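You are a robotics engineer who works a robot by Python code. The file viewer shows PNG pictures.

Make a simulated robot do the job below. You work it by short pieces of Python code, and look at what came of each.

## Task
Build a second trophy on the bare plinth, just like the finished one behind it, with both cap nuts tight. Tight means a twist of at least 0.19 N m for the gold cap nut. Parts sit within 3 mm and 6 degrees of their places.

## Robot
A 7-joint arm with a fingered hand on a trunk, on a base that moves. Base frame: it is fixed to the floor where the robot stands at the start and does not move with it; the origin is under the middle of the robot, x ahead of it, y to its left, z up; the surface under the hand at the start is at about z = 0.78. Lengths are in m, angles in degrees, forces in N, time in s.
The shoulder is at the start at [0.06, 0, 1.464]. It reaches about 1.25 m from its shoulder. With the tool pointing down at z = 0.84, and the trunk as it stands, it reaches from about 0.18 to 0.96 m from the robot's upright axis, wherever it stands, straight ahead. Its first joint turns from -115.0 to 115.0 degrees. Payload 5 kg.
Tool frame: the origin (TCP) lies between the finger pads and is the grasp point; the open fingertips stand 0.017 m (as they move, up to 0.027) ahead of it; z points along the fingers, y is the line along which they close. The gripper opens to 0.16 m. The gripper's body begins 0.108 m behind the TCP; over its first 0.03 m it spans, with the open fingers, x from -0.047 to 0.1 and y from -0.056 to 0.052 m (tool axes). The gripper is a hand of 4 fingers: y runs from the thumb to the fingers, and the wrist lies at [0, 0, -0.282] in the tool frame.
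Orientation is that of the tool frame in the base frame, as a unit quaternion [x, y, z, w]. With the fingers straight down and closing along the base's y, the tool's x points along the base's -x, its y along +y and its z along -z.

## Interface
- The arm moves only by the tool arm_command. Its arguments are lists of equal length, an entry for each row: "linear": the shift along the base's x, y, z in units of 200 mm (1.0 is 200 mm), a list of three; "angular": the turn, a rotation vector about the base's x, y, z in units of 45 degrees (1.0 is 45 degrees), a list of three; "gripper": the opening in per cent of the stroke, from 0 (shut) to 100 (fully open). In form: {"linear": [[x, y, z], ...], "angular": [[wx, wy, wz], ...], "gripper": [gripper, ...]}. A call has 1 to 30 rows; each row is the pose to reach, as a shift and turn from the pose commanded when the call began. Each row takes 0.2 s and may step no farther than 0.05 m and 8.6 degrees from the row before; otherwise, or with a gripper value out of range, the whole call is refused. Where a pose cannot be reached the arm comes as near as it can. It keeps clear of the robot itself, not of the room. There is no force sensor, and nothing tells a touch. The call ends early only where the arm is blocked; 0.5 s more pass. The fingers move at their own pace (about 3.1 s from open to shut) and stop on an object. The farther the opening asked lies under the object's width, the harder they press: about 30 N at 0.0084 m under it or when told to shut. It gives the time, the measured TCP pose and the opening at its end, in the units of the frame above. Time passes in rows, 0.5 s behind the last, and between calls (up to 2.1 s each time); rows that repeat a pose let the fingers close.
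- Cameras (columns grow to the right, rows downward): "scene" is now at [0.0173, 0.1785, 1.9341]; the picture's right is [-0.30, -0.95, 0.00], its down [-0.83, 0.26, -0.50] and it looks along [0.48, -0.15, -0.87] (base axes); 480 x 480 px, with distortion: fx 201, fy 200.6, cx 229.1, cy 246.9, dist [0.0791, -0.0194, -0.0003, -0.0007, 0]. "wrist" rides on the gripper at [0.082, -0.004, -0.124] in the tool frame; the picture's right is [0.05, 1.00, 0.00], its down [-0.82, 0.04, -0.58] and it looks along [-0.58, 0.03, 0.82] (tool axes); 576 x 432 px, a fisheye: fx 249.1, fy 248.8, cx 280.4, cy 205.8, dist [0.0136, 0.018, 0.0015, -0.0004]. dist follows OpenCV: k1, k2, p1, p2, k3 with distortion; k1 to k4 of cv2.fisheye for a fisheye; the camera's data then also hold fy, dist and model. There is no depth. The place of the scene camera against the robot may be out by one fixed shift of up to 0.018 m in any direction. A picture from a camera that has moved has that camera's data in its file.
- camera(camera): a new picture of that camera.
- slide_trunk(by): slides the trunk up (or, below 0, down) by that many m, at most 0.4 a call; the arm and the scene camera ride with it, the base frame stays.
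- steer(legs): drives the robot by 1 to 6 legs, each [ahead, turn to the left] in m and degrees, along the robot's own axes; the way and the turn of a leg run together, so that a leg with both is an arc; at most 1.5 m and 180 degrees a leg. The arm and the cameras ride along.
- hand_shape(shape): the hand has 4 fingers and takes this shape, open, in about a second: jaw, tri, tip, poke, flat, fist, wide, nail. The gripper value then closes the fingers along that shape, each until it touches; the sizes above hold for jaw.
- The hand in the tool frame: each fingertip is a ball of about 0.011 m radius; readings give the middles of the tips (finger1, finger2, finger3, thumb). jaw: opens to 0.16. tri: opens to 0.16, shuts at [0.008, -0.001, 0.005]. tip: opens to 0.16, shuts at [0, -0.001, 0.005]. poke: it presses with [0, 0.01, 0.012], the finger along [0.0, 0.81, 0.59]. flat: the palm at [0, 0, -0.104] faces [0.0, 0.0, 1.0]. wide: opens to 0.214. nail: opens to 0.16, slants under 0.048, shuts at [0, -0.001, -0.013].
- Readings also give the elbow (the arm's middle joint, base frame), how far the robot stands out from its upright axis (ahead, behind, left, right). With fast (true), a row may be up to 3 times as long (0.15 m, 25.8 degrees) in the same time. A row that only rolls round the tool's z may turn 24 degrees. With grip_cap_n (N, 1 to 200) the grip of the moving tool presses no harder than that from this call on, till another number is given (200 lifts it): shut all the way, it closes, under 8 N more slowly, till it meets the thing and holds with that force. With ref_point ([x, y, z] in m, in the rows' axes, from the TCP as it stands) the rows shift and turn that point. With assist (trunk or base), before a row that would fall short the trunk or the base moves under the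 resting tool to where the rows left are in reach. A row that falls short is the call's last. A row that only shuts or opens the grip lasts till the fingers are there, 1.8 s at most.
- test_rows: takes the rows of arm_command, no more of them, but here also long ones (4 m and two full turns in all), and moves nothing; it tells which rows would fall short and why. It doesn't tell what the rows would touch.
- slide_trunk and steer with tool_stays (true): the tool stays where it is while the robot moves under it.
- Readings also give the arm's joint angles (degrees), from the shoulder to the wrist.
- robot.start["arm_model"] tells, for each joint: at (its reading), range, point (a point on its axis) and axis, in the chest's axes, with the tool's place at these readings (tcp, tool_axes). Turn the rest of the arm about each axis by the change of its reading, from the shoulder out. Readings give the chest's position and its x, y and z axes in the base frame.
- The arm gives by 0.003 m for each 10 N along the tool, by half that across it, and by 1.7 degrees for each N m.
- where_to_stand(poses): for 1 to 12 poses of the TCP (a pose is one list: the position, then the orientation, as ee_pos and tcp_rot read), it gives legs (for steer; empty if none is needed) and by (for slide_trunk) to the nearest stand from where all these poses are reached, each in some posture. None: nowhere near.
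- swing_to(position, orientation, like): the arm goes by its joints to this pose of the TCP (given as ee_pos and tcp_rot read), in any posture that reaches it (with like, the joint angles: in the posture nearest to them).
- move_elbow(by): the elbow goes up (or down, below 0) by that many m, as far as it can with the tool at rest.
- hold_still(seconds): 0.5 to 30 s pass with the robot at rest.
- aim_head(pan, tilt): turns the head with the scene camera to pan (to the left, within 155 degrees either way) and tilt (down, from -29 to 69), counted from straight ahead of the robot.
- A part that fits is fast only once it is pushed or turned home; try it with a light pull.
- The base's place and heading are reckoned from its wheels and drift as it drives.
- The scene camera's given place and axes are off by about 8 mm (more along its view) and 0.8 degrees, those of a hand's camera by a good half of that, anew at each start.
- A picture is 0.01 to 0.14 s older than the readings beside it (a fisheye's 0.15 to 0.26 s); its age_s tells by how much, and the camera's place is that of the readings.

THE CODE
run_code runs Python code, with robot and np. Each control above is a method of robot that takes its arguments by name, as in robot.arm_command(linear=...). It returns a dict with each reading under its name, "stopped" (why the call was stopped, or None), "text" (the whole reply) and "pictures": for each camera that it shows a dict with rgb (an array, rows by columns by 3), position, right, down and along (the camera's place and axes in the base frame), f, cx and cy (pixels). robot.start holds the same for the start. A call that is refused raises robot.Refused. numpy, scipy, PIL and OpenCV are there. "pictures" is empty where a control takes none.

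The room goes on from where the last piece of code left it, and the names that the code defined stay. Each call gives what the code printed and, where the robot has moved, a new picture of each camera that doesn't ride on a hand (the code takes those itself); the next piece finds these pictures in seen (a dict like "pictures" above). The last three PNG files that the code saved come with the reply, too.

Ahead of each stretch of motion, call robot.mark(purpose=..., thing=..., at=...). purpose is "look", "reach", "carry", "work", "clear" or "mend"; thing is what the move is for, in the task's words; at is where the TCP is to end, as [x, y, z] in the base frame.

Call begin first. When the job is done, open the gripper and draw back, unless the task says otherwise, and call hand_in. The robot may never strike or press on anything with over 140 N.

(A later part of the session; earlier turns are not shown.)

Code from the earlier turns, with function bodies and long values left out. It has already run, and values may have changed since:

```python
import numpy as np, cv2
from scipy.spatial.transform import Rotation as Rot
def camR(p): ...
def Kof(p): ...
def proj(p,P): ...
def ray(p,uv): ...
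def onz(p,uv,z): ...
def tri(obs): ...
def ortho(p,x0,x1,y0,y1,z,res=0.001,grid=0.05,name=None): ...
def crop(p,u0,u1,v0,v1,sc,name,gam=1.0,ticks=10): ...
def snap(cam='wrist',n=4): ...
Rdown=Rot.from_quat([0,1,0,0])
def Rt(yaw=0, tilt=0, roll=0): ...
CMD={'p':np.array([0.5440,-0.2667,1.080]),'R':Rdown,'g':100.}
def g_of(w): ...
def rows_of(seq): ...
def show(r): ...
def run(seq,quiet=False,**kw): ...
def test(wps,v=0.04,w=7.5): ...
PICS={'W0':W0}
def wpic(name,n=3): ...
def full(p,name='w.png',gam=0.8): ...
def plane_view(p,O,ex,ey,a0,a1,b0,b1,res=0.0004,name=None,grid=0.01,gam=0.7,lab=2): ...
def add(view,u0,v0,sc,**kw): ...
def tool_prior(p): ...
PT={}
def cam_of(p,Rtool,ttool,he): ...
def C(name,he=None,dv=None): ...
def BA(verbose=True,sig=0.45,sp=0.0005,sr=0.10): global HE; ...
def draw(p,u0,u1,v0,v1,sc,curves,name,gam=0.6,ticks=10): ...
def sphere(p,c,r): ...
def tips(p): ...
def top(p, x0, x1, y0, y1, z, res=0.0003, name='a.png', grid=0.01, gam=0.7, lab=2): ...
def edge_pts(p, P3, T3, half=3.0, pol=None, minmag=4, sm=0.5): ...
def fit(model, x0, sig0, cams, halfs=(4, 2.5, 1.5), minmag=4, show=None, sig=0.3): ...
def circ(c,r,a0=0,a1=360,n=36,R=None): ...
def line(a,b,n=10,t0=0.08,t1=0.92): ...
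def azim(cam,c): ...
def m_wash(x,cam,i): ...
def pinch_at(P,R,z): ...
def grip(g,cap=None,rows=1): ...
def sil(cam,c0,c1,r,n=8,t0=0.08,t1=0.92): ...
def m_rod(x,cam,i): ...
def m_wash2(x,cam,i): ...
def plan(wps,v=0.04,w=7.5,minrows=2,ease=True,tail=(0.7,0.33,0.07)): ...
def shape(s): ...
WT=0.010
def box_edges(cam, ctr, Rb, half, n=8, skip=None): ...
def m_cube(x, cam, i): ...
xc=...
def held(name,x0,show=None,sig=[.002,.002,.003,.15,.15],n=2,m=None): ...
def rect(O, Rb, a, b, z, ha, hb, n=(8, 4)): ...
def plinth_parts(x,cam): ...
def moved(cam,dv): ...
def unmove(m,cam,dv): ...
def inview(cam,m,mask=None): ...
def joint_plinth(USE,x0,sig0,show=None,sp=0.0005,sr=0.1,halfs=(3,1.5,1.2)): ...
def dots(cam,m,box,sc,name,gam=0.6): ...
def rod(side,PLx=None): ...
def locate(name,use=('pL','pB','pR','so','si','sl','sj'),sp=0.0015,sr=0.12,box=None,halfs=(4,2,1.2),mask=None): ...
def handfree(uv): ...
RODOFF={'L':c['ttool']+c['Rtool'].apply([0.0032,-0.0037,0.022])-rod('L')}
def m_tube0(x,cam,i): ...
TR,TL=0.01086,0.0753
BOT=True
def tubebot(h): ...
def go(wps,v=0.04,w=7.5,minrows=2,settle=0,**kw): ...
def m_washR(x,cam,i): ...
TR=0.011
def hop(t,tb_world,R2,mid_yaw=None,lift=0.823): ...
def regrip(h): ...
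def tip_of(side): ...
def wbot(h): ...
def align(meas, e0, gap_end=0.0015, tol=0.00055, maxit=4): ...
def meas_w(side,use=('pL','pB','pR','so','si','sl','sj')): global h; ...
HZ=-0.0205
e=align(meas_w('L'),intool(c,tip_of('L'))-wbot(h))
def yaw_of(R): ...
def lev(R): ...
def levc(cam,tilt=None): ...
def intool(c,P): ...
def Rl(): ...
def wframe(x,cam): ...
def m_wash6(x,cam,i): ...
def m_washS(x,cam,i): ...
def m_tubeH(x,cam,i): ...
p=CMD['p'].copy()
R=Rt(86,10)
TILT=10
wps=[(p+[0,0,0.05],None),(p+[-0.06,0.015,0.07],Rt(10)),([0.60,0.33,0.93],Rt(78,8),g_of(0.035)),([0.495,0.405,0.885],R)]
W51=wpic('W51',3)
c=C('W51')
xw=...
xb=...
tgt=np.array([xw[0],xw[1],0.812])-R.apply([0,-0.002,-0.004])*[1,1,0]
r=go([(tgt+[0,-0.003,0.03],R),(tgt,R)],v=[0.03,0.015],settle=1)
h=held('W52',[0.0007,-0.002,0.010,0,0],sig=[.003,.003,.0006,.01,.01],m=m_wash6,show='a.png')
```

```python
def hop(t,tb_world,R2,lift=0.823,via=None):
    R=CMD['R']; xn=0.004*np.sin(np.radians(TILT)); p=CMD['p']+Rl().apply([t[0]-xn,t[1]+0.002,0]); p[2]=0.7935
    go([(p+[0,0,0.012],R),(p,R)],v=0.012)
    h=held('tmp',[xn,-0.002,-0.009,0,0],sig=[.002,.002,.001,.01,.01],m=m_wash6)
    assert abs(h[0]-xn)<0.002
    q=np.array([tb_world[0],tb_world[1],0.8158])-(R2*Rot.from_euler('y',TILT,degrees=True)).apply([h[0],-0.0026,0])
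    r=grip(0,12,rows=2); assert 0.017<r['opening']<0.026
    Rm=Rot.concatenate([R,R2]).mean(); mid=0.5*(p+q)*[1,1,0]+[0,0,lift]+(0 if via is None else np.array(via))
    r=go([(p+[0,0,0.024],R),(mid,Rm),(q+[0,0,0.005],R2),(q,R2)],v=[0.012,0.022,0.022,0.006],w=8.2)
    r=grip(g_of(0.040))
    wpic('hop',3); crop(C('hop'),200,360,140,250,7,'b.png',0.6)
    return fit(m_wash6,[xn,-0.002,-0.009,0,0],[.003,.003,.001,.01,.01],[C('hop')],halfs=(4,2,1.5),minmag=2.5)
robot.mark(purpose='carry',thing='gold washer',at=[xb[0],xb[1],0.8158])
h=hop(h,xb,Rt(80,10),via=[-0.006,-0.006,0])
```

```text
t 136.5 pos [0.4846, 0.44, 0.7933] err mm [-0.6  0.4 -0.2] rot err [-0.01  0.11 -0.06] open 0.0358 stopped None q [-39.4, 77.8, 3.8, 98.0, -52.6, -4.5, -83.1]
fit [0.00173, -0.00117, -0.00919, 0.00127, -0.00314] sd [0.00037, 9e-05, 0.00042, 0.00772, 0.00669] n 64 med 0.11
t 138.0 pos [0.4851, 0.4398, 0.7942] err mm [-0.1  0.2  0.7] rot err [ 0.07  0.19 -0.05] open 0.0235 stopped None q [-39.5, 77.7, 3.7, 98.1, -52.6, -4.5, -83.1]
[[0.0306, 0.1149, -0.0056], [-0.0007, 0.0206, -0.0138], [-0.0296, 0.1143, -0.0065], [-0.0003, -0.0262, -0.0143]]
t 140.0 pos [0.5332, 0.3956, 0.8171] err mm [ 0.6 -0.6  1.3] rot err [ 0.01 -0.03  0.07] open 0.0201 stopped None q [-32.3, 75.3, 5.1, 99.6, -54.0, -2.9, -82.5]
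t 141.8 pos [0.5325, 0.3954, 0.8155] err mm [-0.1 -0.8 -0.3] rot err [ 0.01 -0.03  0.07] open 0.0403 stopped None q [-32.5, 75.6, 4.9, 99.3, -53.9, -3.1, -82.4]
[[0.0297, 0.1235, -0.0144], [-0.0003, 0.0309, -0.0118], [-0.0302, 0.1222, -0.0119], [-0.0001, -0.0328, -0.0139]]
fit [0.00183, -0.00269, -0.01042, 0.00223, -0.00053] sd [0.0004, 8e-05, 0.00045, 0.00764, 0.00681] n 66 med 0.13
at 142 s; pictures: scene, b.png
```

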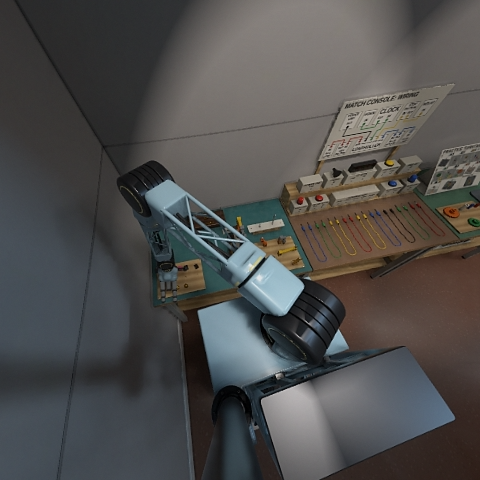

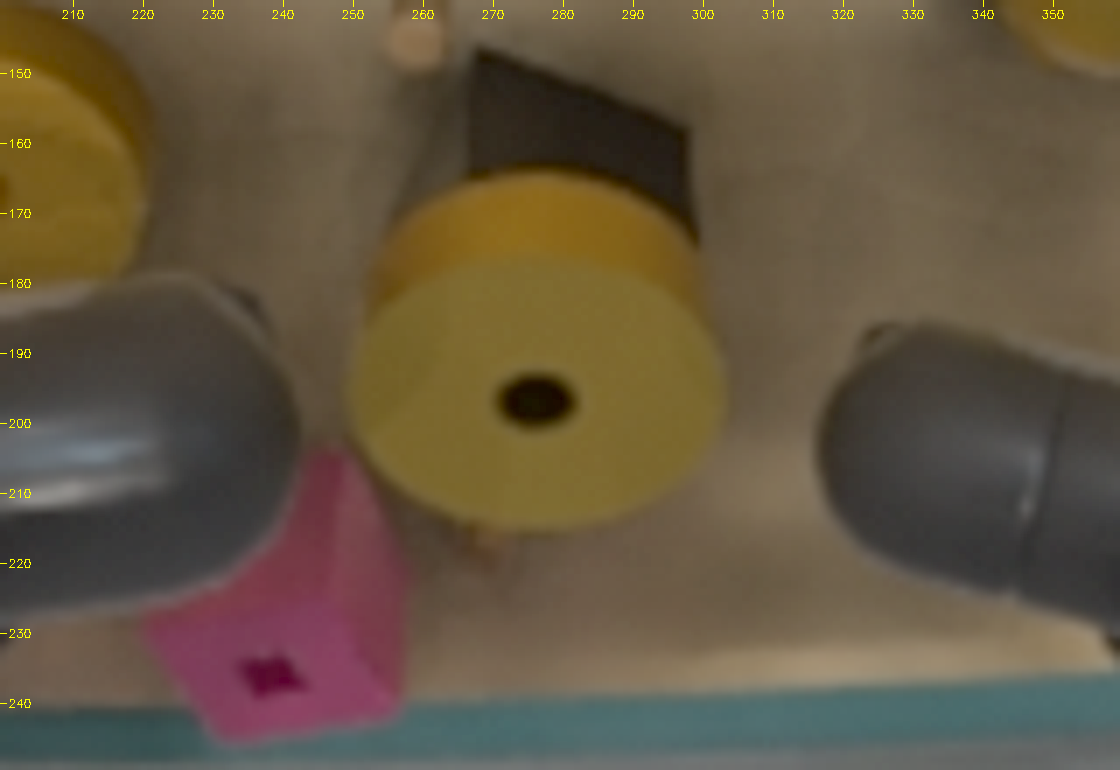

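```python
p=CMD['p']+Rl().apply([0.001,-0.0003,-0.0095+0.0207]); TILT=0; R=Rt(80)
r=go([(p,R)],v=0.005,w=4,settle=1)
h=held('W53',[0,-0.002,-0.0205,0,0],sig=[.002,.002,.0008,.01,.01])
if abs(h[0])>0.0009: run([(CMD['p']+R.apply([h[0]*0.8,0,0]),R,CMD['g'])],quiet=True)
r=grip(0,6,rows=3); assert 0.021<r['opening']<0.028
h=held('W54',h,sig=[.002,.002,.0006,.02,.02]); HZ=h[2]
RODOFF['R']=RODOFF['L'].copy()
tgt=tip_of('R')+[h[0]-0.0008,-h[1]-0.0007,0.032+h[2]+0.010]
robot.mark(purpose='carry',thing='gold washer',at=[tgt[0],tgt[1],0.848])
p=CMD['p']
wps=[(p+[0.0,-0.01,0.06],R),([0.62,0.30,0.95],Rt(60)),([0.80,0.10,1.0],Rt(15)),(tgt+[-0.015,0.015,0.025],Rt(0)),(tgt,Rt(0))]
r=go(wps,v=[0.025,0.04,0.045,0.04,0.02],settle=2); print(r['elbow'],r['stands out'])
h=held('W55',h,n=6,sig=[.002,.002,.0004,.05,.05]); full(PICS['W55']); crop(C('W55'),240,320,100,240,8,'a.png',0.6)
```

```text
t 143.0 pos [0.5321, 0.3945, 0.8056] err mm [-0.6 -0.7  1. ] rot err [0.01 0.16 0.18] open 0.0403 stopped None q [-29.6, 78.0, 12.5, 93.3, -53.8, 15.1, -85.0]
fit [0.00123, -0.0027, -0.0204, 0.00228, 0.00463] sd [0.00023, 7e-05, 0.00034, 0.0081, 0.00676] n 72 med 0.12
t 145.4 pos [0.5315, 0.3949, 0.8049] err mm [-1.1  0.7  0.3] rot err [0.01 0.16 0.18] open 0.0244 stopped None q [-29.7, 78.0, 12.3, 93.5, -53.9, 14.8, -84.8]
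[[0.0297, 0.1026, 0.0025], [0.0001, 0.0213, -0.0117], [-0.0303, 0.105, 0.0], [-0.0003, -0.0271, -0.0142]]
fit [-0.00031, -0.0019, -0.02073, 0.00348, 0.00367] sd [0.00022, 8e-05, 0.00033, 0.01141, 0.00795] n 73 med 0.11
t 150.0 pos [0.903, -0.0183, 0.9594] err mm [ 0.1 -0.   0.5] rot err [-0.11 -0.23 -0.11] open 0.0247 stopped None q [9.4, 76.7, 16.4, 61.2, -23.1, 44.8, -78.7]
[0.5505, -0.0677, 1.5385] [0.963, 0.31, 0.35, 0.35]
fit [-0.00067, -0.00197, -0.02027, 0.00511, -0.00192] sd [0.0002, 7e-05, 0.00029, 0.01104, 0.00787] n 76 med 0.09
at 150 s; pictures: scene, w.png, a.png
```

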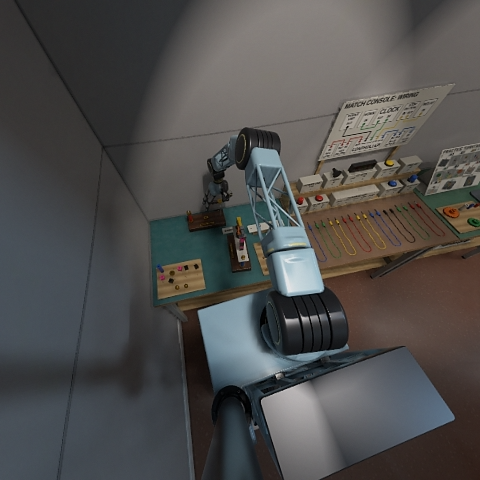

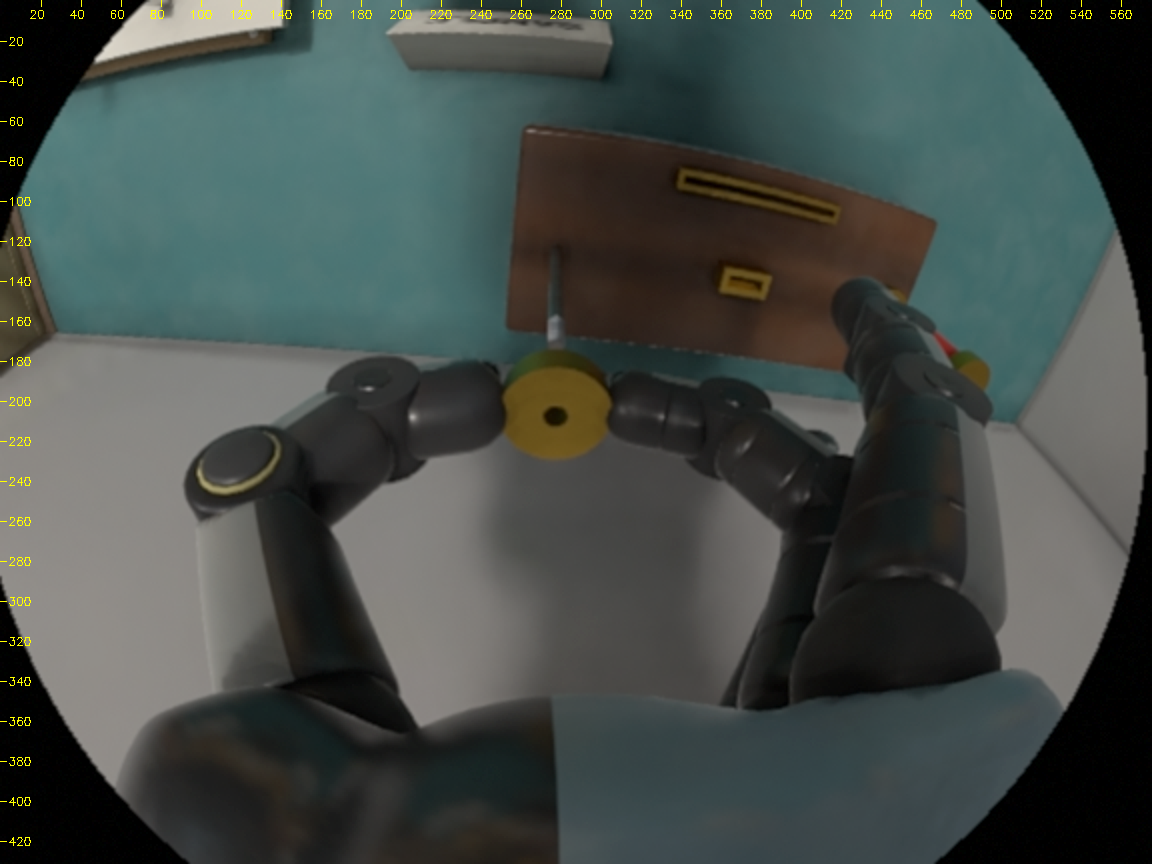

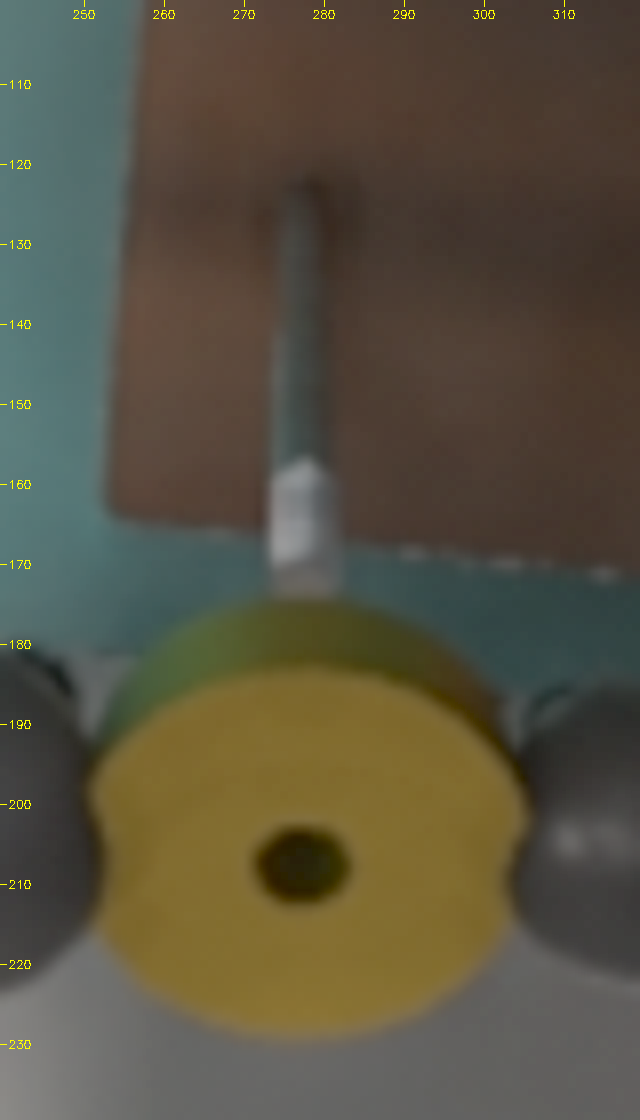

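```python
def handfree(uv): return ~(((uv[:,1]>168)&(uv[:,0]>150)&(uv[:,0]<310))|((uv[:,1]>178)&(uv[:,0]>=310))|((uv[:,1]>205)&(uv[:,0]>85))|((uv[:,1]>135)&(uv[:,0]>410)))
c=locate('W55',box=(235,500,50,200)); print('rod',intool(c,tip_of('R')),c['ttool'])
cl=locate('W33'); print('L',intool(cl,tip_of('L')))
def z_at(c,uv,xw):
    d=ray(c,[uv])[0]; return (c['position']+d*(xw-c['position'][0])/d[0])[2]
zth=z_at(cl,(274.8,151.9),tip_of('L')[0]-0.003); zb=z_at(cl,(276,117.7),tip_of('L')[0]-0.0025); print(zth,zb)
print(onz(c,[(277.6,156.7)],zth)[0]+[0.003,0,0],onz(c,[(277.6,121.8)],zb)[0]+[0.0025,0,0],tip_of('R'))
```

```text
fit [0.00042, -0.00096, 0.00047, -0.00039, 0.00016, -0.00208] sd [0.00032, 0.00031, 0.00041, 0.00194, 0.00201, 0.00169] n 114 med 0.14
rod [-0.0004 -0.0005  0.022 ] [ 0.9036 -0.0189  0.9596]
fit [0.00137, 0.00036, -0.0003, -0.00039, -0.0007, -0.00056] sd [0.00029, 0.00029, 0.00036, 0.00164, 0.00181, 0.00149] n 138 med 0.11
L [ 0.0042 -0.0037  0.0203]
0.9202177321707548 0.8255989406855176
[ 0.904  -0.0209  0.9202] [ 0.9047 -0.0211  0.8256] [ 0.9041 -0.0195  0.9376]
at 150 s; pictures: loc.png
```

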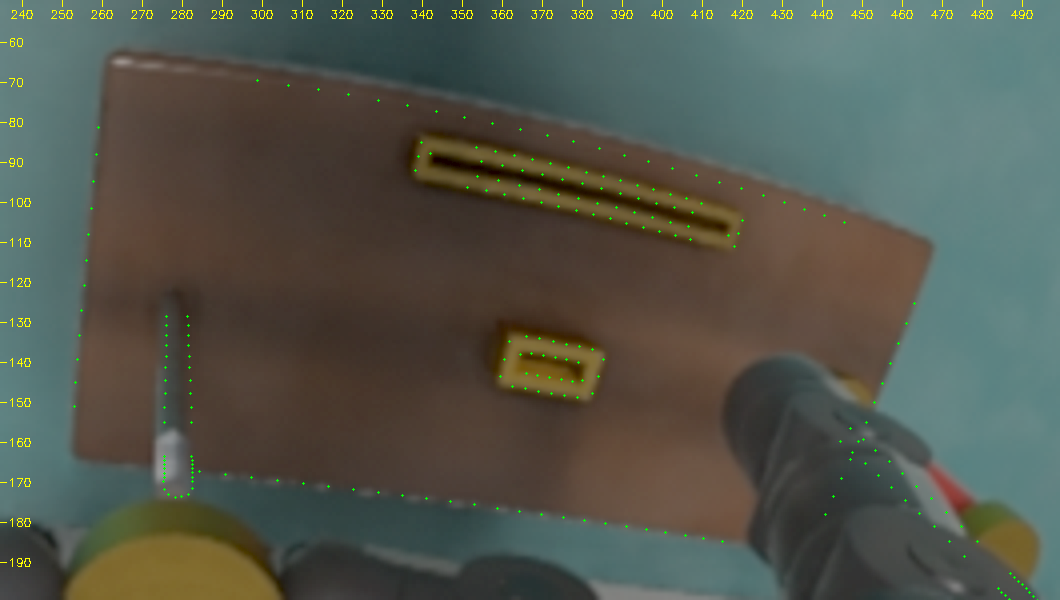

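```python
RODOFF['R']=np.array([-0.0005,-0.0011,0.0022]); HZ=-0.0205
e=intool(c,tip_of('R'))-wbot(h); print(e)
d=CMD['R'].apply([e[0],e[1],0]); d[2]=-(e[2]-0.002)
r=go([(CMD['p']+d,None)],v=0.009,settle=1)
f=meas_w('R'); e=align(f,f())
if np.hypot(*e[:2])<0.0007:
    d=CMD['R'].apply([e[0],e[1],0])*0.6; d[2]=-(e[2]+0.004); h0=h.copy()
    r=go([(CMD['p']+d,None)],v=0.003,settle=1)
    h=held('W56',h,n=3,show='a.png',sig=[.002,.002,.001,.1,.1]); print('shift',(h-h0)[:3]*1000)
```

```text
[0.0002 0.0001 0.0322]
t 151.5 pos [0.9022, -0.0179, 0.9283] err mm [-0.6  0.3 -0.3] rot err [-0.11 -0.11 -0.11] open 0.0247 stopped None q [9.1, 79.7, 16.1, 58.8, -23.3, 44.1, -78.9]
fit [-0.00072, -0.00196, -0.02019, 0.0056, -0.00204] sd [0.0002, 7e-05, 0.0003, 0.01081, 0.00796] n 76 med 0.08
fit [0.00093, -0.00149, 0.00105, -0.00033, 4e-05, -0.0019] sd [0.00028, 0.00026, 0.00038, 0.00197, 0.00205, 0.00171] n 103 med 0.13
err [0.09 0.22 2.16]
t 152.6 pos [0.9021, -0.0175, 0.9228] err mm [-0.6  0.5  0.3] rot err [-0.11 -0.11 -0.11] open 0.0246 stopped None q [9.0, 80.2, 16.1, 58.4, -23.3, 43.9, -79.0]
fit [-0.00073, -0.002, -0.02018, 0.00342, -0.02151] sd [0.00027, 7e-05, 0.00041, 0.01137, 0.00933] n 76 med 0.10
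shift [-0.0181 -0.0381  0.0048]
at 153 s; pictures: scene, a.png
```

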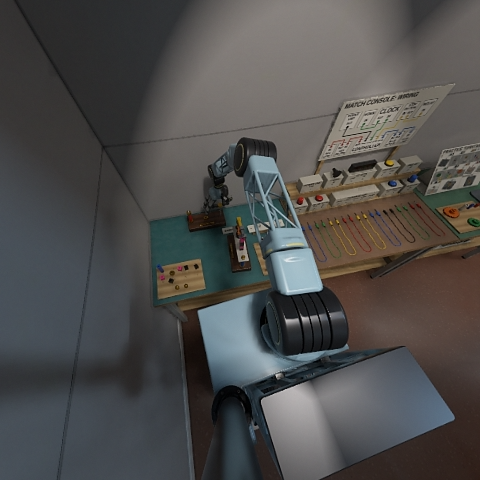

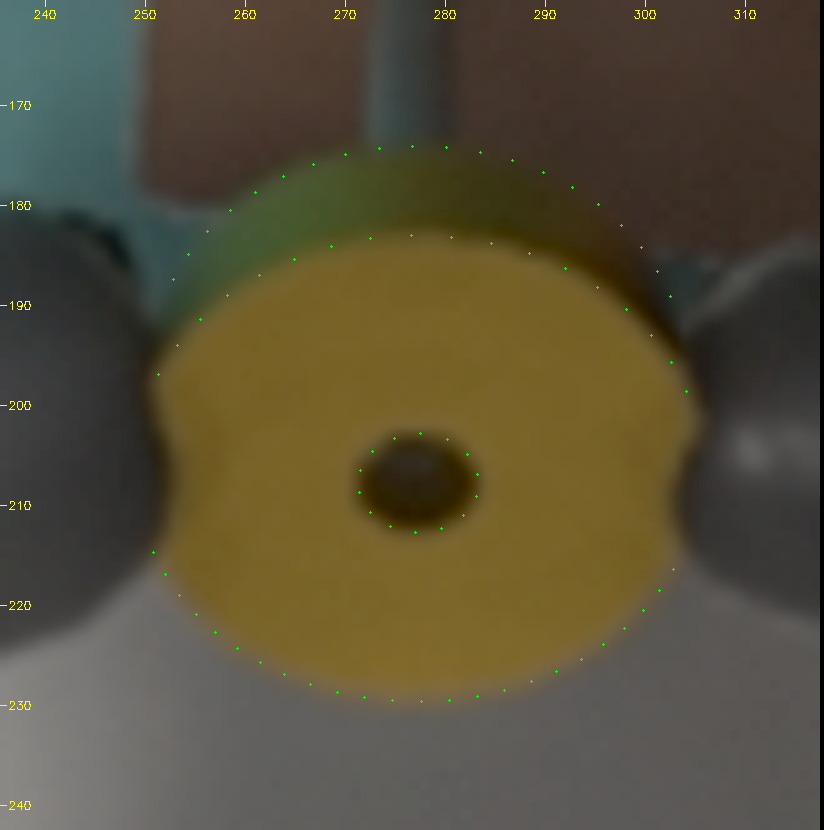

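```python
PLACE_R=CMD['p'].copy()
p=CMD['p'].copy(); p[2]=0.847
r=go([(p,None)],v=0.022)
robot.mark(purpose='clear',thing='gold washer',at=[p[0],p[1],0.96])
r=grip(g_of(0.040))
wpic('W57',2); crop(C('W57'),180,380,120,300,5,'a.png',0.6)
R=Rt(86,10); TILT=10; L=Rt(86); tgt=np.array([0.6167,0.4384,0.876])-L.apply([0.0028,-0.002,0])
robot.mark(purpose='reach',thing='blue column',at=[tgt[0],tgt[1],0.843])
wps=[(p+[0,0,0.115],None),(p+[-0.06,0.04,0.135],Rt(10)),([0.68,0.30,0.95],Rt(72,8),g_of(0.036)),(tgt+[0.003,-0.012,0.035],R),(tgt,R)]
r=go(wps,v=[0.035,0.04,0.045,0.04,0.018],settle=1); print(r['stands out'],r['elbow'])
W58=wpic('W58',4); full(W58); c=C('W58')
xt1=fit(m_tube0,np.r_[0.6167,0.4384,0.8671,0.011,0.0033,0.0753],[.003,.003,.0004,1e-5,1e-5,1e-4],[c],halfs=(5,3,1.5),show='b.png'); print(intool(c,xt1[:3]))
```

```text
t 154.0 pos [0.9021, -0.017, 0.8463] err mm [-0.6  1.  -0.7] rot err [-0.11  0.   -0.11] open 0.0246 stopped None q [8.1, 88.7, 15.9, 50.0, -23.4, 43.8, -80.3]
t 155.7 pos [0.9022, -0.017, 0.8463] err mm [-0.5  1.  -0.7] rot err [-0.11 -0.11 -0.11] open 0.0394 stopped None q [8.0, 88.7, 15.9, 50.0, -23.4, 43.7, -80.2]
[[0.03, 0.1223, -0.0119], [-0.0009, 0.0307, -0.0127], [-0.0299, 0.122, -0.0118], [0.0003, -0.0324, -0.0139]]
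t 160.5 pos [0.6142, 0.4397, 0.8761] err mm [-0.7 -1.6  0.1] rot err [0.16 0.1  0.02] open 0.038 stopped None q [-17.6, 75.7, 24.1, 89.3, -51.6, 18.2, -103.5]
[0.709, 0.31, 0.489, 0.35] [0.5227, 0.1645, 1.5485]
fit [0.61675, 0.43778, 0.86714, 0.011, 0.0033, 0.0753] sd [8e-05, 0.00025, 0.00031, 1e-05, 1e-05, 0.0001] n 62 med 0.16
[ 0.0029 -0.0027  0.0094]
at 161 s; pictures: scene, a.png, w.png, b.png
```

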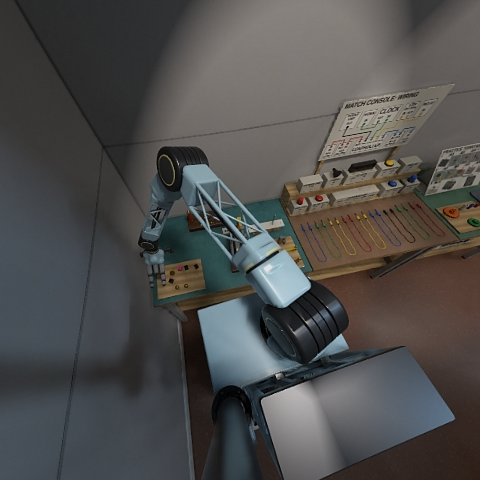

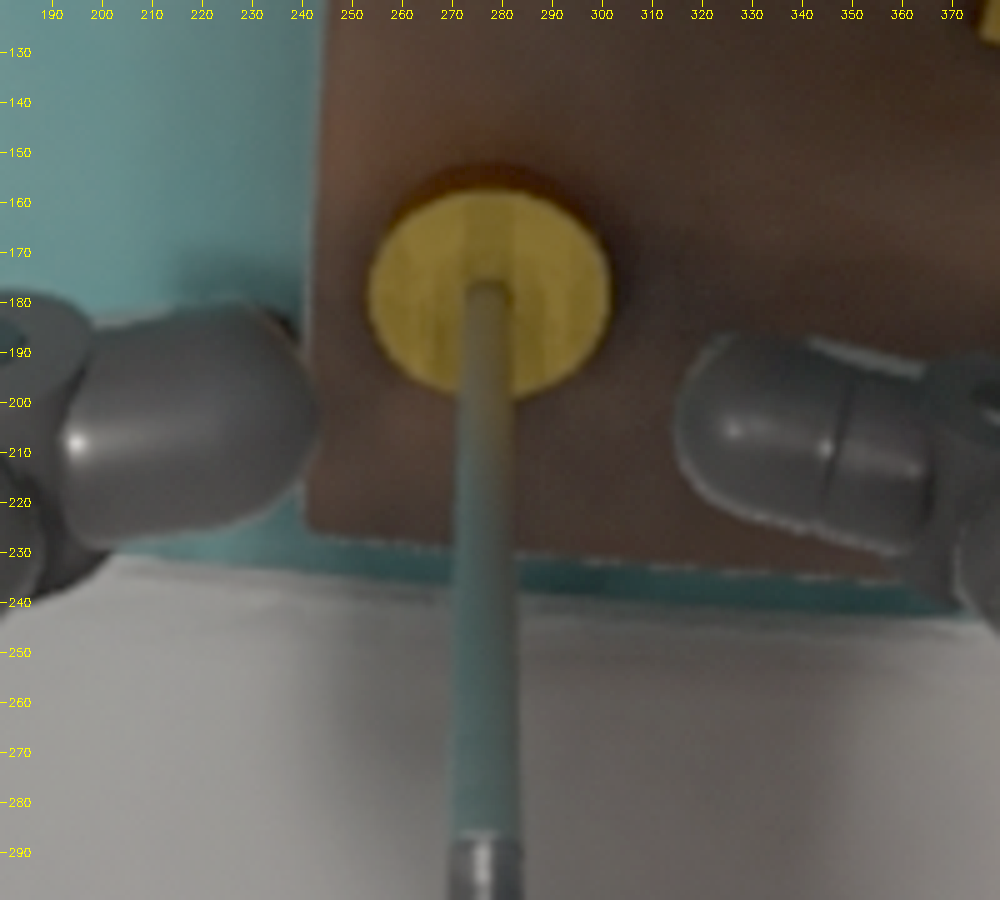

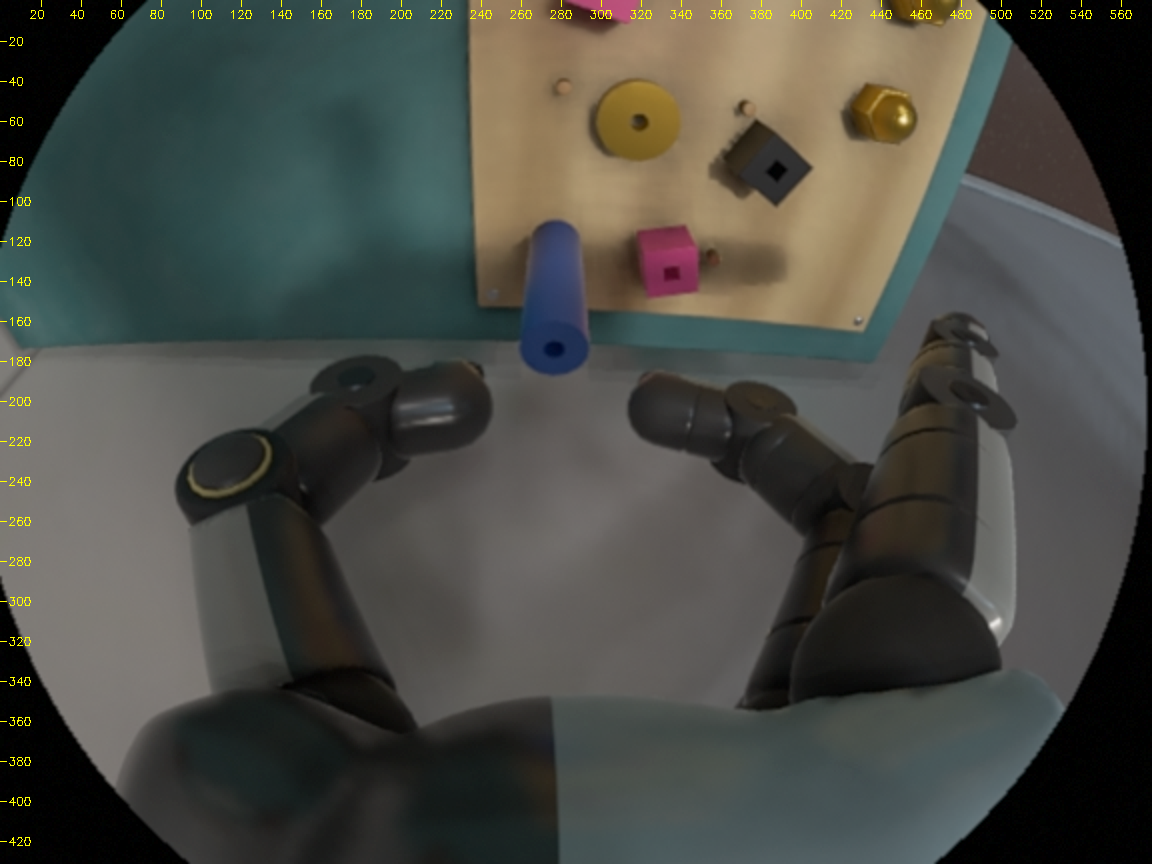

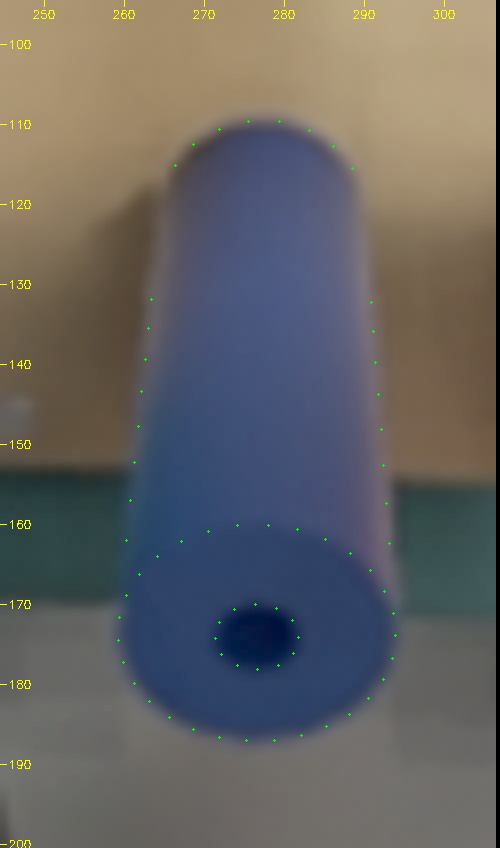

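```python
t=intool(c,xt1[:3]); p=CMD['p']+Rl().apply([t[0]-0.0028,t[1]+0.002,t[2]+0.026])
r=go([(p+[0,0,0.018],None),(p,None)],v=0.014,settle=1)
BOT=True
zz=C('W58')['ttool'][2]
wpic('W59',3); HZ=C('W59')['ttool'][2]-0.8671
h=fit(m_tubeH,[0.0028,-0.002,HZ,0,0],[.003,.002,.0005,.003,.003],[C('W59')],halfs=(3,2,1.5),minmag=2.5)
if abs(h[0]-0.0028)>0.0008:
    p=CMD['p']+Rl().apply([(h[0]-0.0028)*0.8,0,0]); r=run([(p,CMD['R'],CMD['g'])],quiet=True)
r=grip(0,6,rows=3); assert 0.011<r['opening']<0.02
h=held('W60',h,m=m_tubeH,sig=[.002,.002,.0005,.02,.02]); HZ=h[2]; b=tubebot(h)
R0=Rt(0,10); tgt=tip_of('R')+[b[0]-0.001,-b[1]+0.0005,0.008+b[2]]
robot.mark(purpose='carry',thing='blue column',at=[tgt[0],tgt[1],0.887])
p=CMD['p']
wps=[(p+[0,-0.002,0.04],None),([0.64,0.36,0.95],Rt(76,10)),([0.80,0.12,1.03],Rt(18,10)),(tgt+[-0.015,0.015,0.03],R0),(tgt,R0)]
r=go(wps,v=[0.015,0.04,0.045,0.04,0.018],settle=2)
h=held('W61',h,m=m_tubeH,show='a.png',n=4,sig=[.002,.002,.0005,.05,.05]); c=locate('W61',box=(235,500,20,200)); b=tubebot(h)
print('rod',intool(c,tip_of('R')),'bottom',b)
```

```text
t 161.8 pos [0.6145, 0.4417, 0.8409] err mm [-1.1  0.5  0.3] rot err [0.16 0.1  0.02] open 0.038 stopped None q [-18.4, 79.4, 23.3, 86.1, -52.2, 17.4, -103.7]
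fit [0.00455, -0.002, -0.02693, 0.00235, 0.00076] sd [0.0003, 9e-05, 0.00027, 0.00198, 0.00226] n 72 med 0.16
t 164.4 pos [0.6149, 0.44, 0.8388] err mm [-0.6  0.2 -1.8] rot err [0.16 0.1  0.02] open 0.0171 stopped None q [-18.3, 79.4, 23.2, 86.3, -52.2, 17.2, -103.7]
[[0.0295, 0.1039, 0.0018], [-0.0001, 0.0178, -0.0124], [-0.0298, 0.105, -0.0001], [-0.0013, -0.0229, -0.0145]]
fit [0.00216, -0.00207, -0.02783, 0.00844, 0.00744] sd [0.00043, 0.0001, 0.00035, 0.00248, 0.00419] n 71 med 0.21
t 169.4 pos [0.906, -0.0185, 0.9929] err mm [ 0.1 -0.8 -0.2] rot err [ 0.1  -0.1   0.12] open 0.0173 stopped None q [9.4, 69.2, 13.5, 73.9, -24.2, 29.3, -75.5]
fit [0.00251, -0.00202, -0.02813, 0.00554, 0.00525] sd [0.00036, 9e-05, 0.0003, 0.00256, 0.0036] n 75 med 0.20
fit [0.00074, -0.00112, 0.00113, -0.00093, -0.00012, -0.00192] sd [0.00035, 0.00034, 0.00044, 0.00176, 0.00191, 0.00162] n 133 med 0.13
rod [ 0.003  -0.0018  0.0564] bottom [ 0.0029 -0.0024  0.0472]
at 169 s; pictures: scene, a.png, loc.png
```

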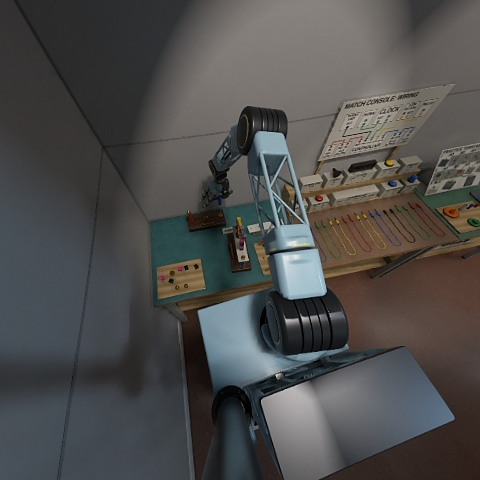

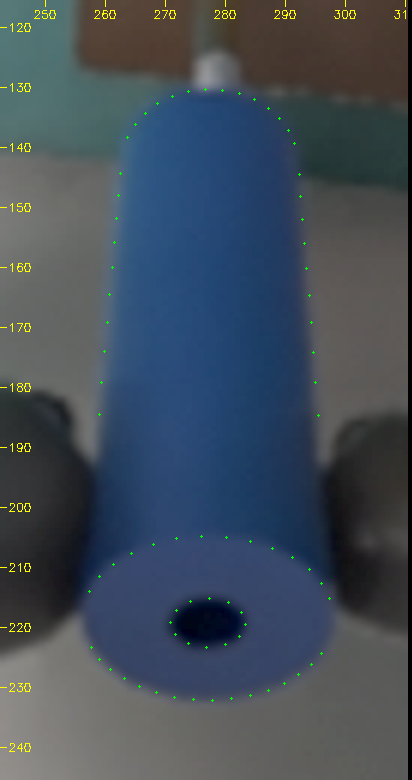

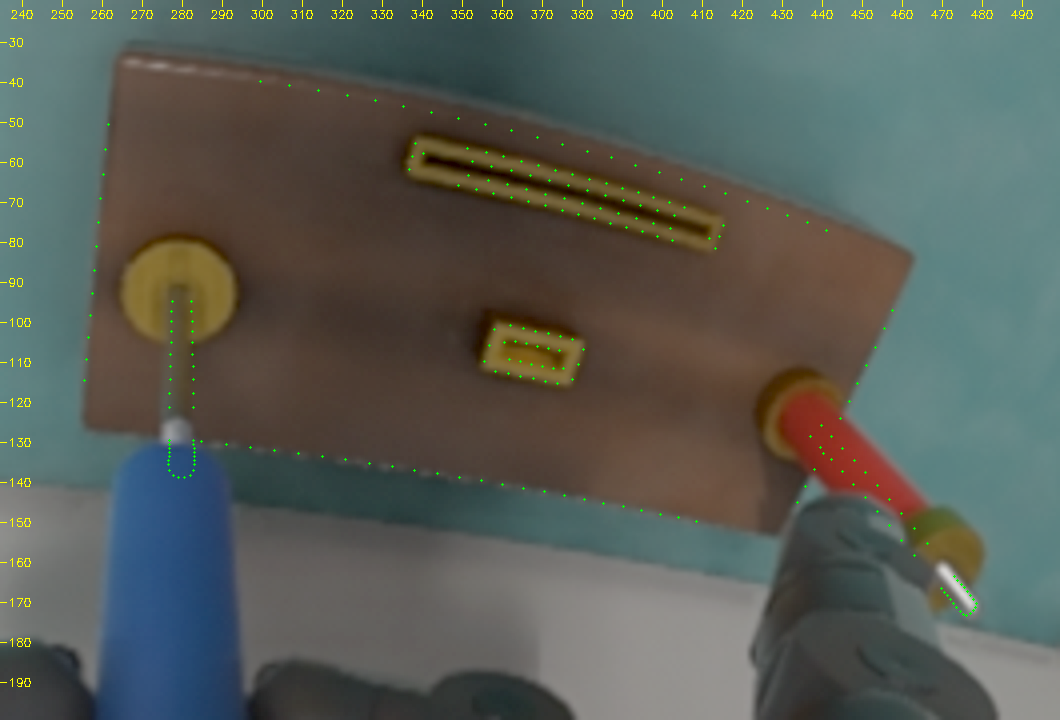

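```python
def align(meas,e0,gap_end=0.0015,tol=0.00055,maxit=4):
    e=e0
    for it in range(maxit):
        lat=np.hypot(e[0],e[1]); print('err',np.round(e*1000,2))
        if lat<tol and e[2]<gap_end+0.003: return e
        dz=max(0,e[2]-gap_end) if it>0 or lat<0.002 else max(0,e[2]-gap_end-0.002)
        d=Rl().apply([e[0],e[1],0])*0.85; d[2]=-dz
        go([(CMD['p']+d,None)],v=0.004,settle=1,quiet=True); e=meas()
    print('err',np.round(e*1000,2)); return e
HZ=-0.0278
def meas_t():
    global h
    h=held('al',[h[0],h[1],HZ,h[3],h[4]],n=4,m=m_tubeH,sig=[.002,.002,.0004,.05,.05]); c=locate('al'); return intool(c,tip_of('R'))-tubebot(h)
e=align(meas_t,intool(c,tip_of('R'))-b,gap_end=0.002)
if np.hypot(*e[:2])<0.0007:
    d=Rl().apply([e[0],e[1],0])*0.6; d[2]=-(e[2]+0.004); h0=h.copy()
    r=go([(CMD['p']+d,None)],v=0.003,settle=1)
    h=held('W62',h,n=3,m=m_tubeH,show='a.png',sig=[.002,.002,.002,.1,.1]); print('shift',(h-h0)[:3]*1000)
```

```text
err [0.05 0.69 9.21]
fit [0.00261, -0.00203, -0.0282, 0.00878, 0.00926] sd [0.00033, 9e-05, 0.00028, 0.00244, 0.00391] n 75 med 0.19
fit [0.00096, -0.00085, 0.00142, -0.00095, 6e-05, -0.00159] sd [0.00033, 0.00032, 0.00043, 0.00176, 0.00191, 0.00165] n 132 med 0.13
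err [-0.75 -0.23  1.6 ]
fit [0.00242, -0.002, -0.02807, 0.00825, 0.00602] sd [0.00033, 9e-05, 0.00028, 0.00258, 0.00384] n 76 med 0.21
fit [0.00093, -0.00053, 0.00084, -0.00095, -3e-05, -0.00183] sd [0.00033, 0.00033, 0.00043, 0.00179, 0.00191, 0.00165] n 133 med 0.14
err [ 0.05 -0.23  1.77]
t 172.1 pos [0.906, -0.0177, 0.9813] err mm [-0.4 -0.3  1.2] rot err [-0.01 -0.1   0.11] open 0.0173 stopped None q [9.1, 70.5, 13.3, 73.0, -24.3, 28.8, -75.4]
fit [0.00305, -0.00207, -0.02859, 0.00885, 0.00685] sd [0.0004, 9e-05, 0.00036, 0.00234, 0.00356] n 76 med 0.17
shift [ 0.6293 -0.0695 -0.5224]
at 172 s; pictures: scene, a.png
```

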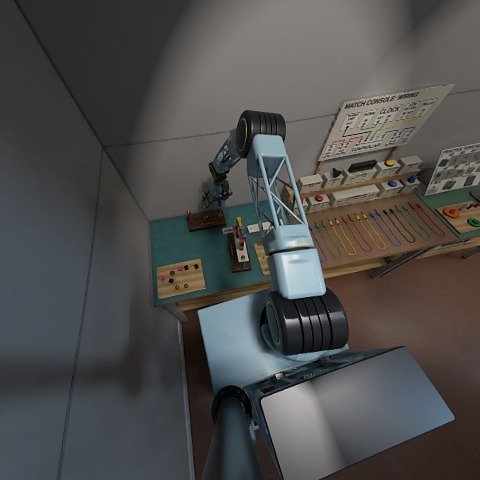

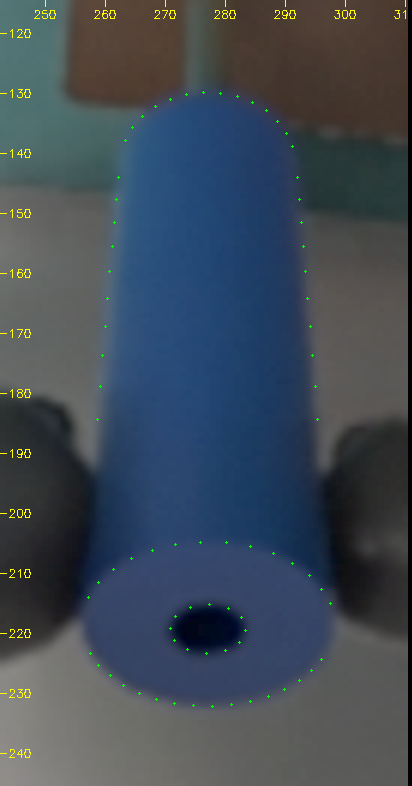

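```python
p=CMD['p']+[-0.0003,-0.0004,0]; p[2]=0.885
r=go([(p+[0,0,0.05],None),(p,None)],v=0.02)
robot.mark(purpose='clear',thing='blue column',at=[p[0],p[1],0.96])
r=grip(g_of(0.036))
wpic('W63',2); crop(C('W63'),180,380,90,300,5,'a.png',0.6)
c=C('W58'); xw=fit(m_wash2,[0.5843,0.3832,0.802,0.0156,0.01,0.00325],[.003,.003,.0003,1e-5,1e-5,1e-5],[c],halfs=(4,2,1.2),minmag=3)
R=Rt(143); TILT=0; tgt=np.array([xw[0],xw[1],0.820])+R.apply([0,0.002,0])
robot.mark(purpose='reach',thing='gold washer',at=[xw[0],xw[1],0.7935])
wps=[(p+[0,0,0.08],None),(p+[-0.07,0.05,0.10],Rt(22,6)),([0.66,0.27,0.94],Rt(105)),(tgt+[0.003,-0.008,0.045],R),(tgt,R)]
r=go(wps,v=[0.035,0.04,0.045,0.04,0.02],settle=1); print(r['stands out'])
h=held('W64',[0,-0.002,C('W58')['ttool'][2]*0+r['ee_pos'][2]-0.802,0,0],sig=[.003,.003,.0006,.01,.01],m=m_wash6); full(PICS['W64'])
xb=fit(m_cube,xc,[.002,.002,.0003,10,1e-4,1e-4],[C('W64')],halfs=(4,2,1.5),minmag=2.5)
```

```text
t 174.0 pos [0.9068, -0.019, 0.8842] err mm [ 0.7 -1.2 -0.8] rot err [-0.01 -0.1   0.11] open 0.0177 stopped None q [8.2, 79.9, 12.3, 66.1, -25.1, 26.2, -75.4]
t 175.6 pos [0.9067, -0.0193, 0.8844] err mm [ 0.6 -1.5 -0.6] rot err [ 0.1  -0.1   0.12] open 0.0354 stopped None q [8.3, 79.8, 12.3, 66.1, -25.1, 26.2, -75.5]
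[[0.0302, 0.1248, -0.0143], [-0.0005, 0.0274, -0.0125], [-0.0303, 0.1253, -0.015], [0.001, -0.0315, -0.0134]]
fit [0.58466, 0.38159, 0.8019, 0.0156, 0.01, 0.00325] sd [9e-05, 9e-05, 0.00028, 1e-05, 1e-05, 1e-05] n 64 med 0.11
t 181.1 pos [0.5813, 0.3807, 0.8195] err mm [-2.2  0.7 -0.5] rot err [0.18 0.18 0.02] open 0.0355 stopped None q [-15.7, 81.3, 26.3, 89.8, -70.3, 27.5, -144.9]
[0.677, 0.31, 0.464, 0.35]
fit [0.00087, -0.00289, 0.01769, 6e-05, 0.00395] sd [0.00021, 9e-05, 0.00042, 0.00894, 0.00771] n 65 med 0.10
fit [0.59679, 0.33083, 0.8138, -22.56546, 0.01114, 0.00335] sd [0.00014, 8e-05, 0.00029, 0.81329, 7e-05, 7e-05] n 42 med 0.14
at 181 s; pictures: scene, a.png, w.png
```

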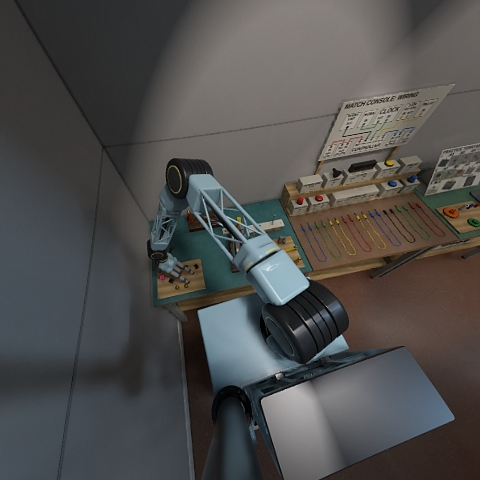

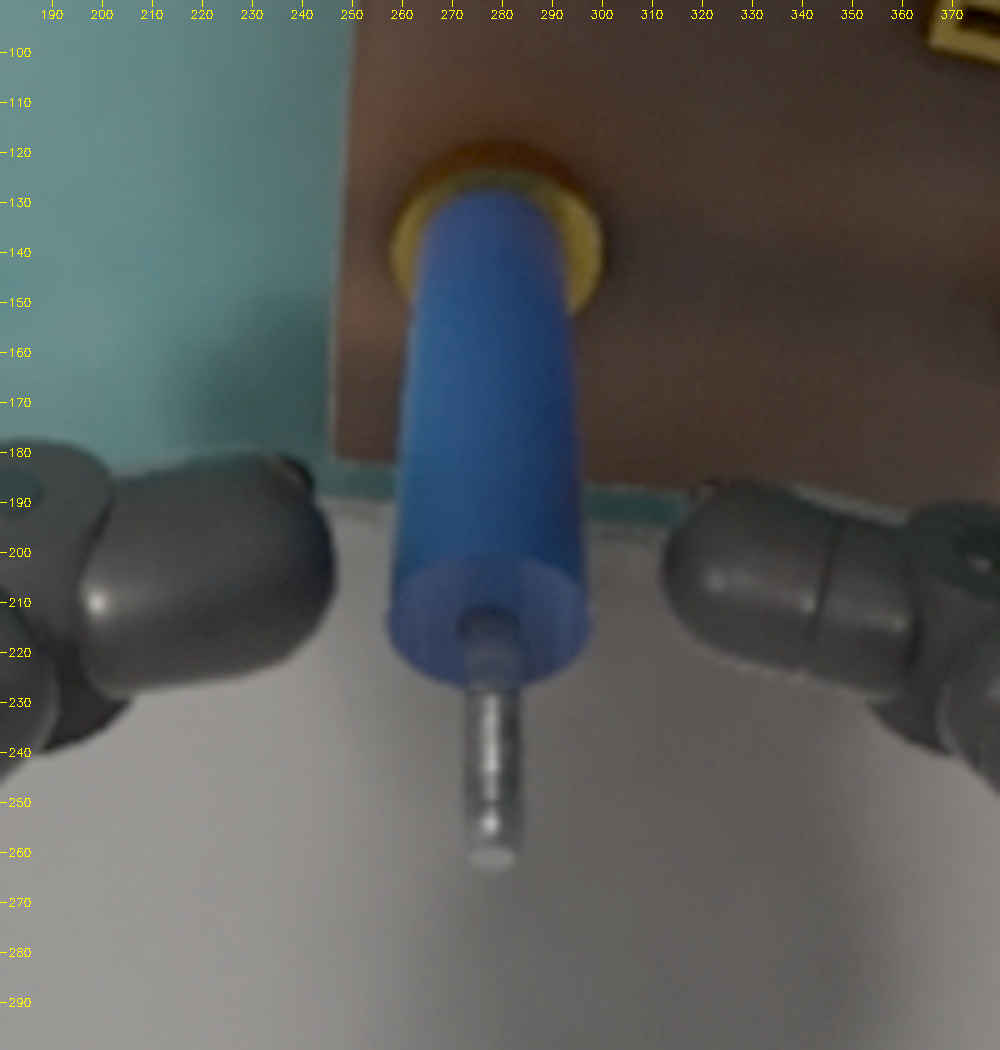

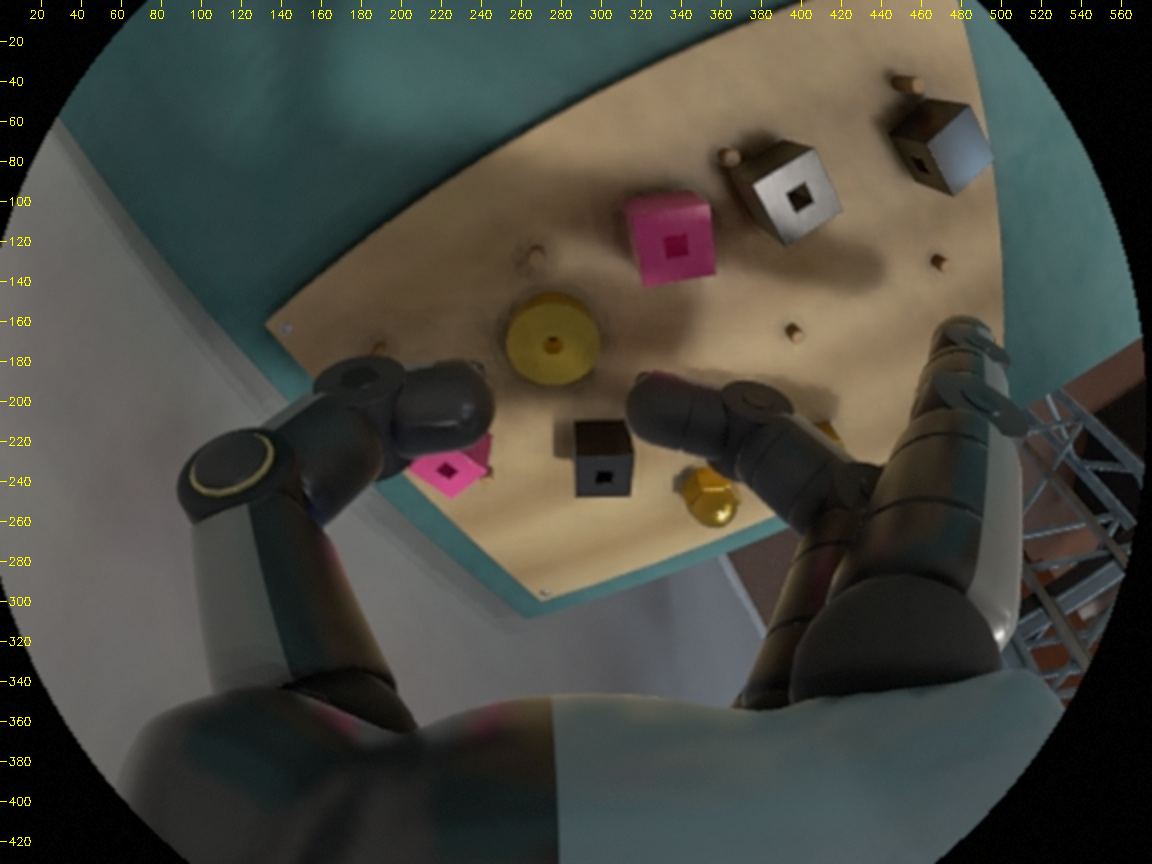

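```python
Pw=CMD['p']+Rl().apply([h[0],h[1],0]); R=Rt(151)
r=go([(Pw+R.apply([0,0.002,0])+[0,0,-0.006],R)],v=0.008,quiet=True)
robot.mark(purpose='carry',thing='gold washer',at=[xb[0],xb[1],0.8158])
h=hop([0,-0.002],xb,Rt(127))
assert abs(h[0])<0.003
h=regrip(h); HZ=h[2]
tgt=tip_of('R')+[h[0]-0.0008,-h[1]+0.0012,0.006+h[2]+0.010]
robot.mark(purpose='carry',thing='gold washer',at=[tgt[0],tgt[1],0.902])
p=CMD['p']
wps=[(p+[0.005,-0.005,0.06],Rt(120)),([0.68,0.23,0.96],Rt(70)),([0.81,0.08,1.0],Rt(18)),(tgt+[-0.012,0.012,0.035],Rt(0)),(tgt,Rt(0))]
r=go(wps,v=[0.025,0.04,0.045,0.04,0.018],settle=2)
f=meas_w('R'); e=f(); print(e); c=locate('al',box=(235,500,50,200))
```

```text
t 182.7 pos [0.5846, 0.381, 0.7923] err mm [-0.3  1.  -1.2] rot err [ 0.14  0.08 -0.07] open 0.0355 stopped None q [-15.5, 84.4, 26.9, 87.0, -71.7, 28.1, -153.1]
fit [-0.00043, -0.00136, -0.0086, -0.00041, -0.00184] sd [0.00029, 9e-05, 0.00047, 0.0083, 0.00747] n 65 med 0.15
t 184.4 pos [0.5845, 0.3815, 0.7941] err mm [-0.4  1.5  0.6] rot err [ 0.14  0.08 -0.07] open 0.0213 stopped None q [-15.5, 84.2, 26.8, 87.1, -71.7, 28.1, -153.0]
[[0.0298, 0.1118, -0.0045], [0.0003, 0.0205, -0.0118], [-0.0307, 0.1122, -0.0056], [0.0001, -0.0246, -0.0145]]
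t 186.5 pos [0.5936, 0.3287, 0.8187] err mm [-1.4 -0.2  2.9] rot err [-0.1   0.05  0.02] open 0.0186 stopped None q [-14.4, 79.3, 21.6, 92.5, -68.1, 23.0, -132.1]
t 188.4 pos [0.5935, 0.3296, 0.8167] err mm [-1.5  0.7  0.9] rot err [-0.1   0.05  0.18] open 0.0391 stopped None q [-14.4, 79.5, 21.6, 92.4, -68.0, 23.1, -132.2]
[[0.0304, 0.1224, -0.0122], [-0.0002, 0.031, -0.0108], [-0.0296, 0.1236, -0.0147], [-0.0006, -0.0329, -0.0142]]
fit [-0.00058, -0.00253, -0.00856, -0.00094, -0.00119] sd [0.00026, 9e-05, 0.00044, 0.00843, 0.00736] n 64 med 0.14
t 191.3 pos [0.5941, 0.3303, 0.8051] err mm [-0.5  0.9  1.7] rot err [-0.31  0.15  0.13] open 0.0235 stopped None q [-14.8, 80.8, 21.3, 91.2, -68.1, 22.9, -132.2]
[[0.0293, 0.1051, -0.001], [0.0, 0.0208, -0.0125], [-0.0299, 0.1032, 0.0008], [-0.0002, -0.0257, -0.0147]]
fit [0.00023, -0.00196, -0.02117, -0.00531, -0.00247] sd [0.00026, 8e-05, 0.00039, 0.01071, 0.00847] n 72 med 0.15
t 196.7 pos [0.9036, -0.0177, 0.931] err mm [ 0.   0.  -1.4] rot err [ 0.11 -0.34  0.23] open 0.0234 stopped None q [8.9, 79.4, 15.7, 58.9, -22.4, 44.1, -79.7]
fit [0.00037, -0.00195, -0.02108, -0.00175, -0.01604] sd [0.0002, 7e-05, 0.00029, 0.01149, 0.00808] n 75 med 0.11
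fit [0.00036, -0.00089, 0.00044, -0.00024, 0.00023, -0.00176] sd [0.00028, 0.00026, 0.00039, 0.00198, 0.00205, 0.0017] n 103 med 0.12
[-0.0007 -0.0003  0.0054]
fit [0.00036, -0.00089, 0.00044, -0.00024, 0.00023, -0.00176] sd [0.00028, 0.00026, 0.00039, 0.00198, 0.00205, 0.0017] n 103 med 0.12
at 197 s; pictures: scene, b.png, loc.png
```

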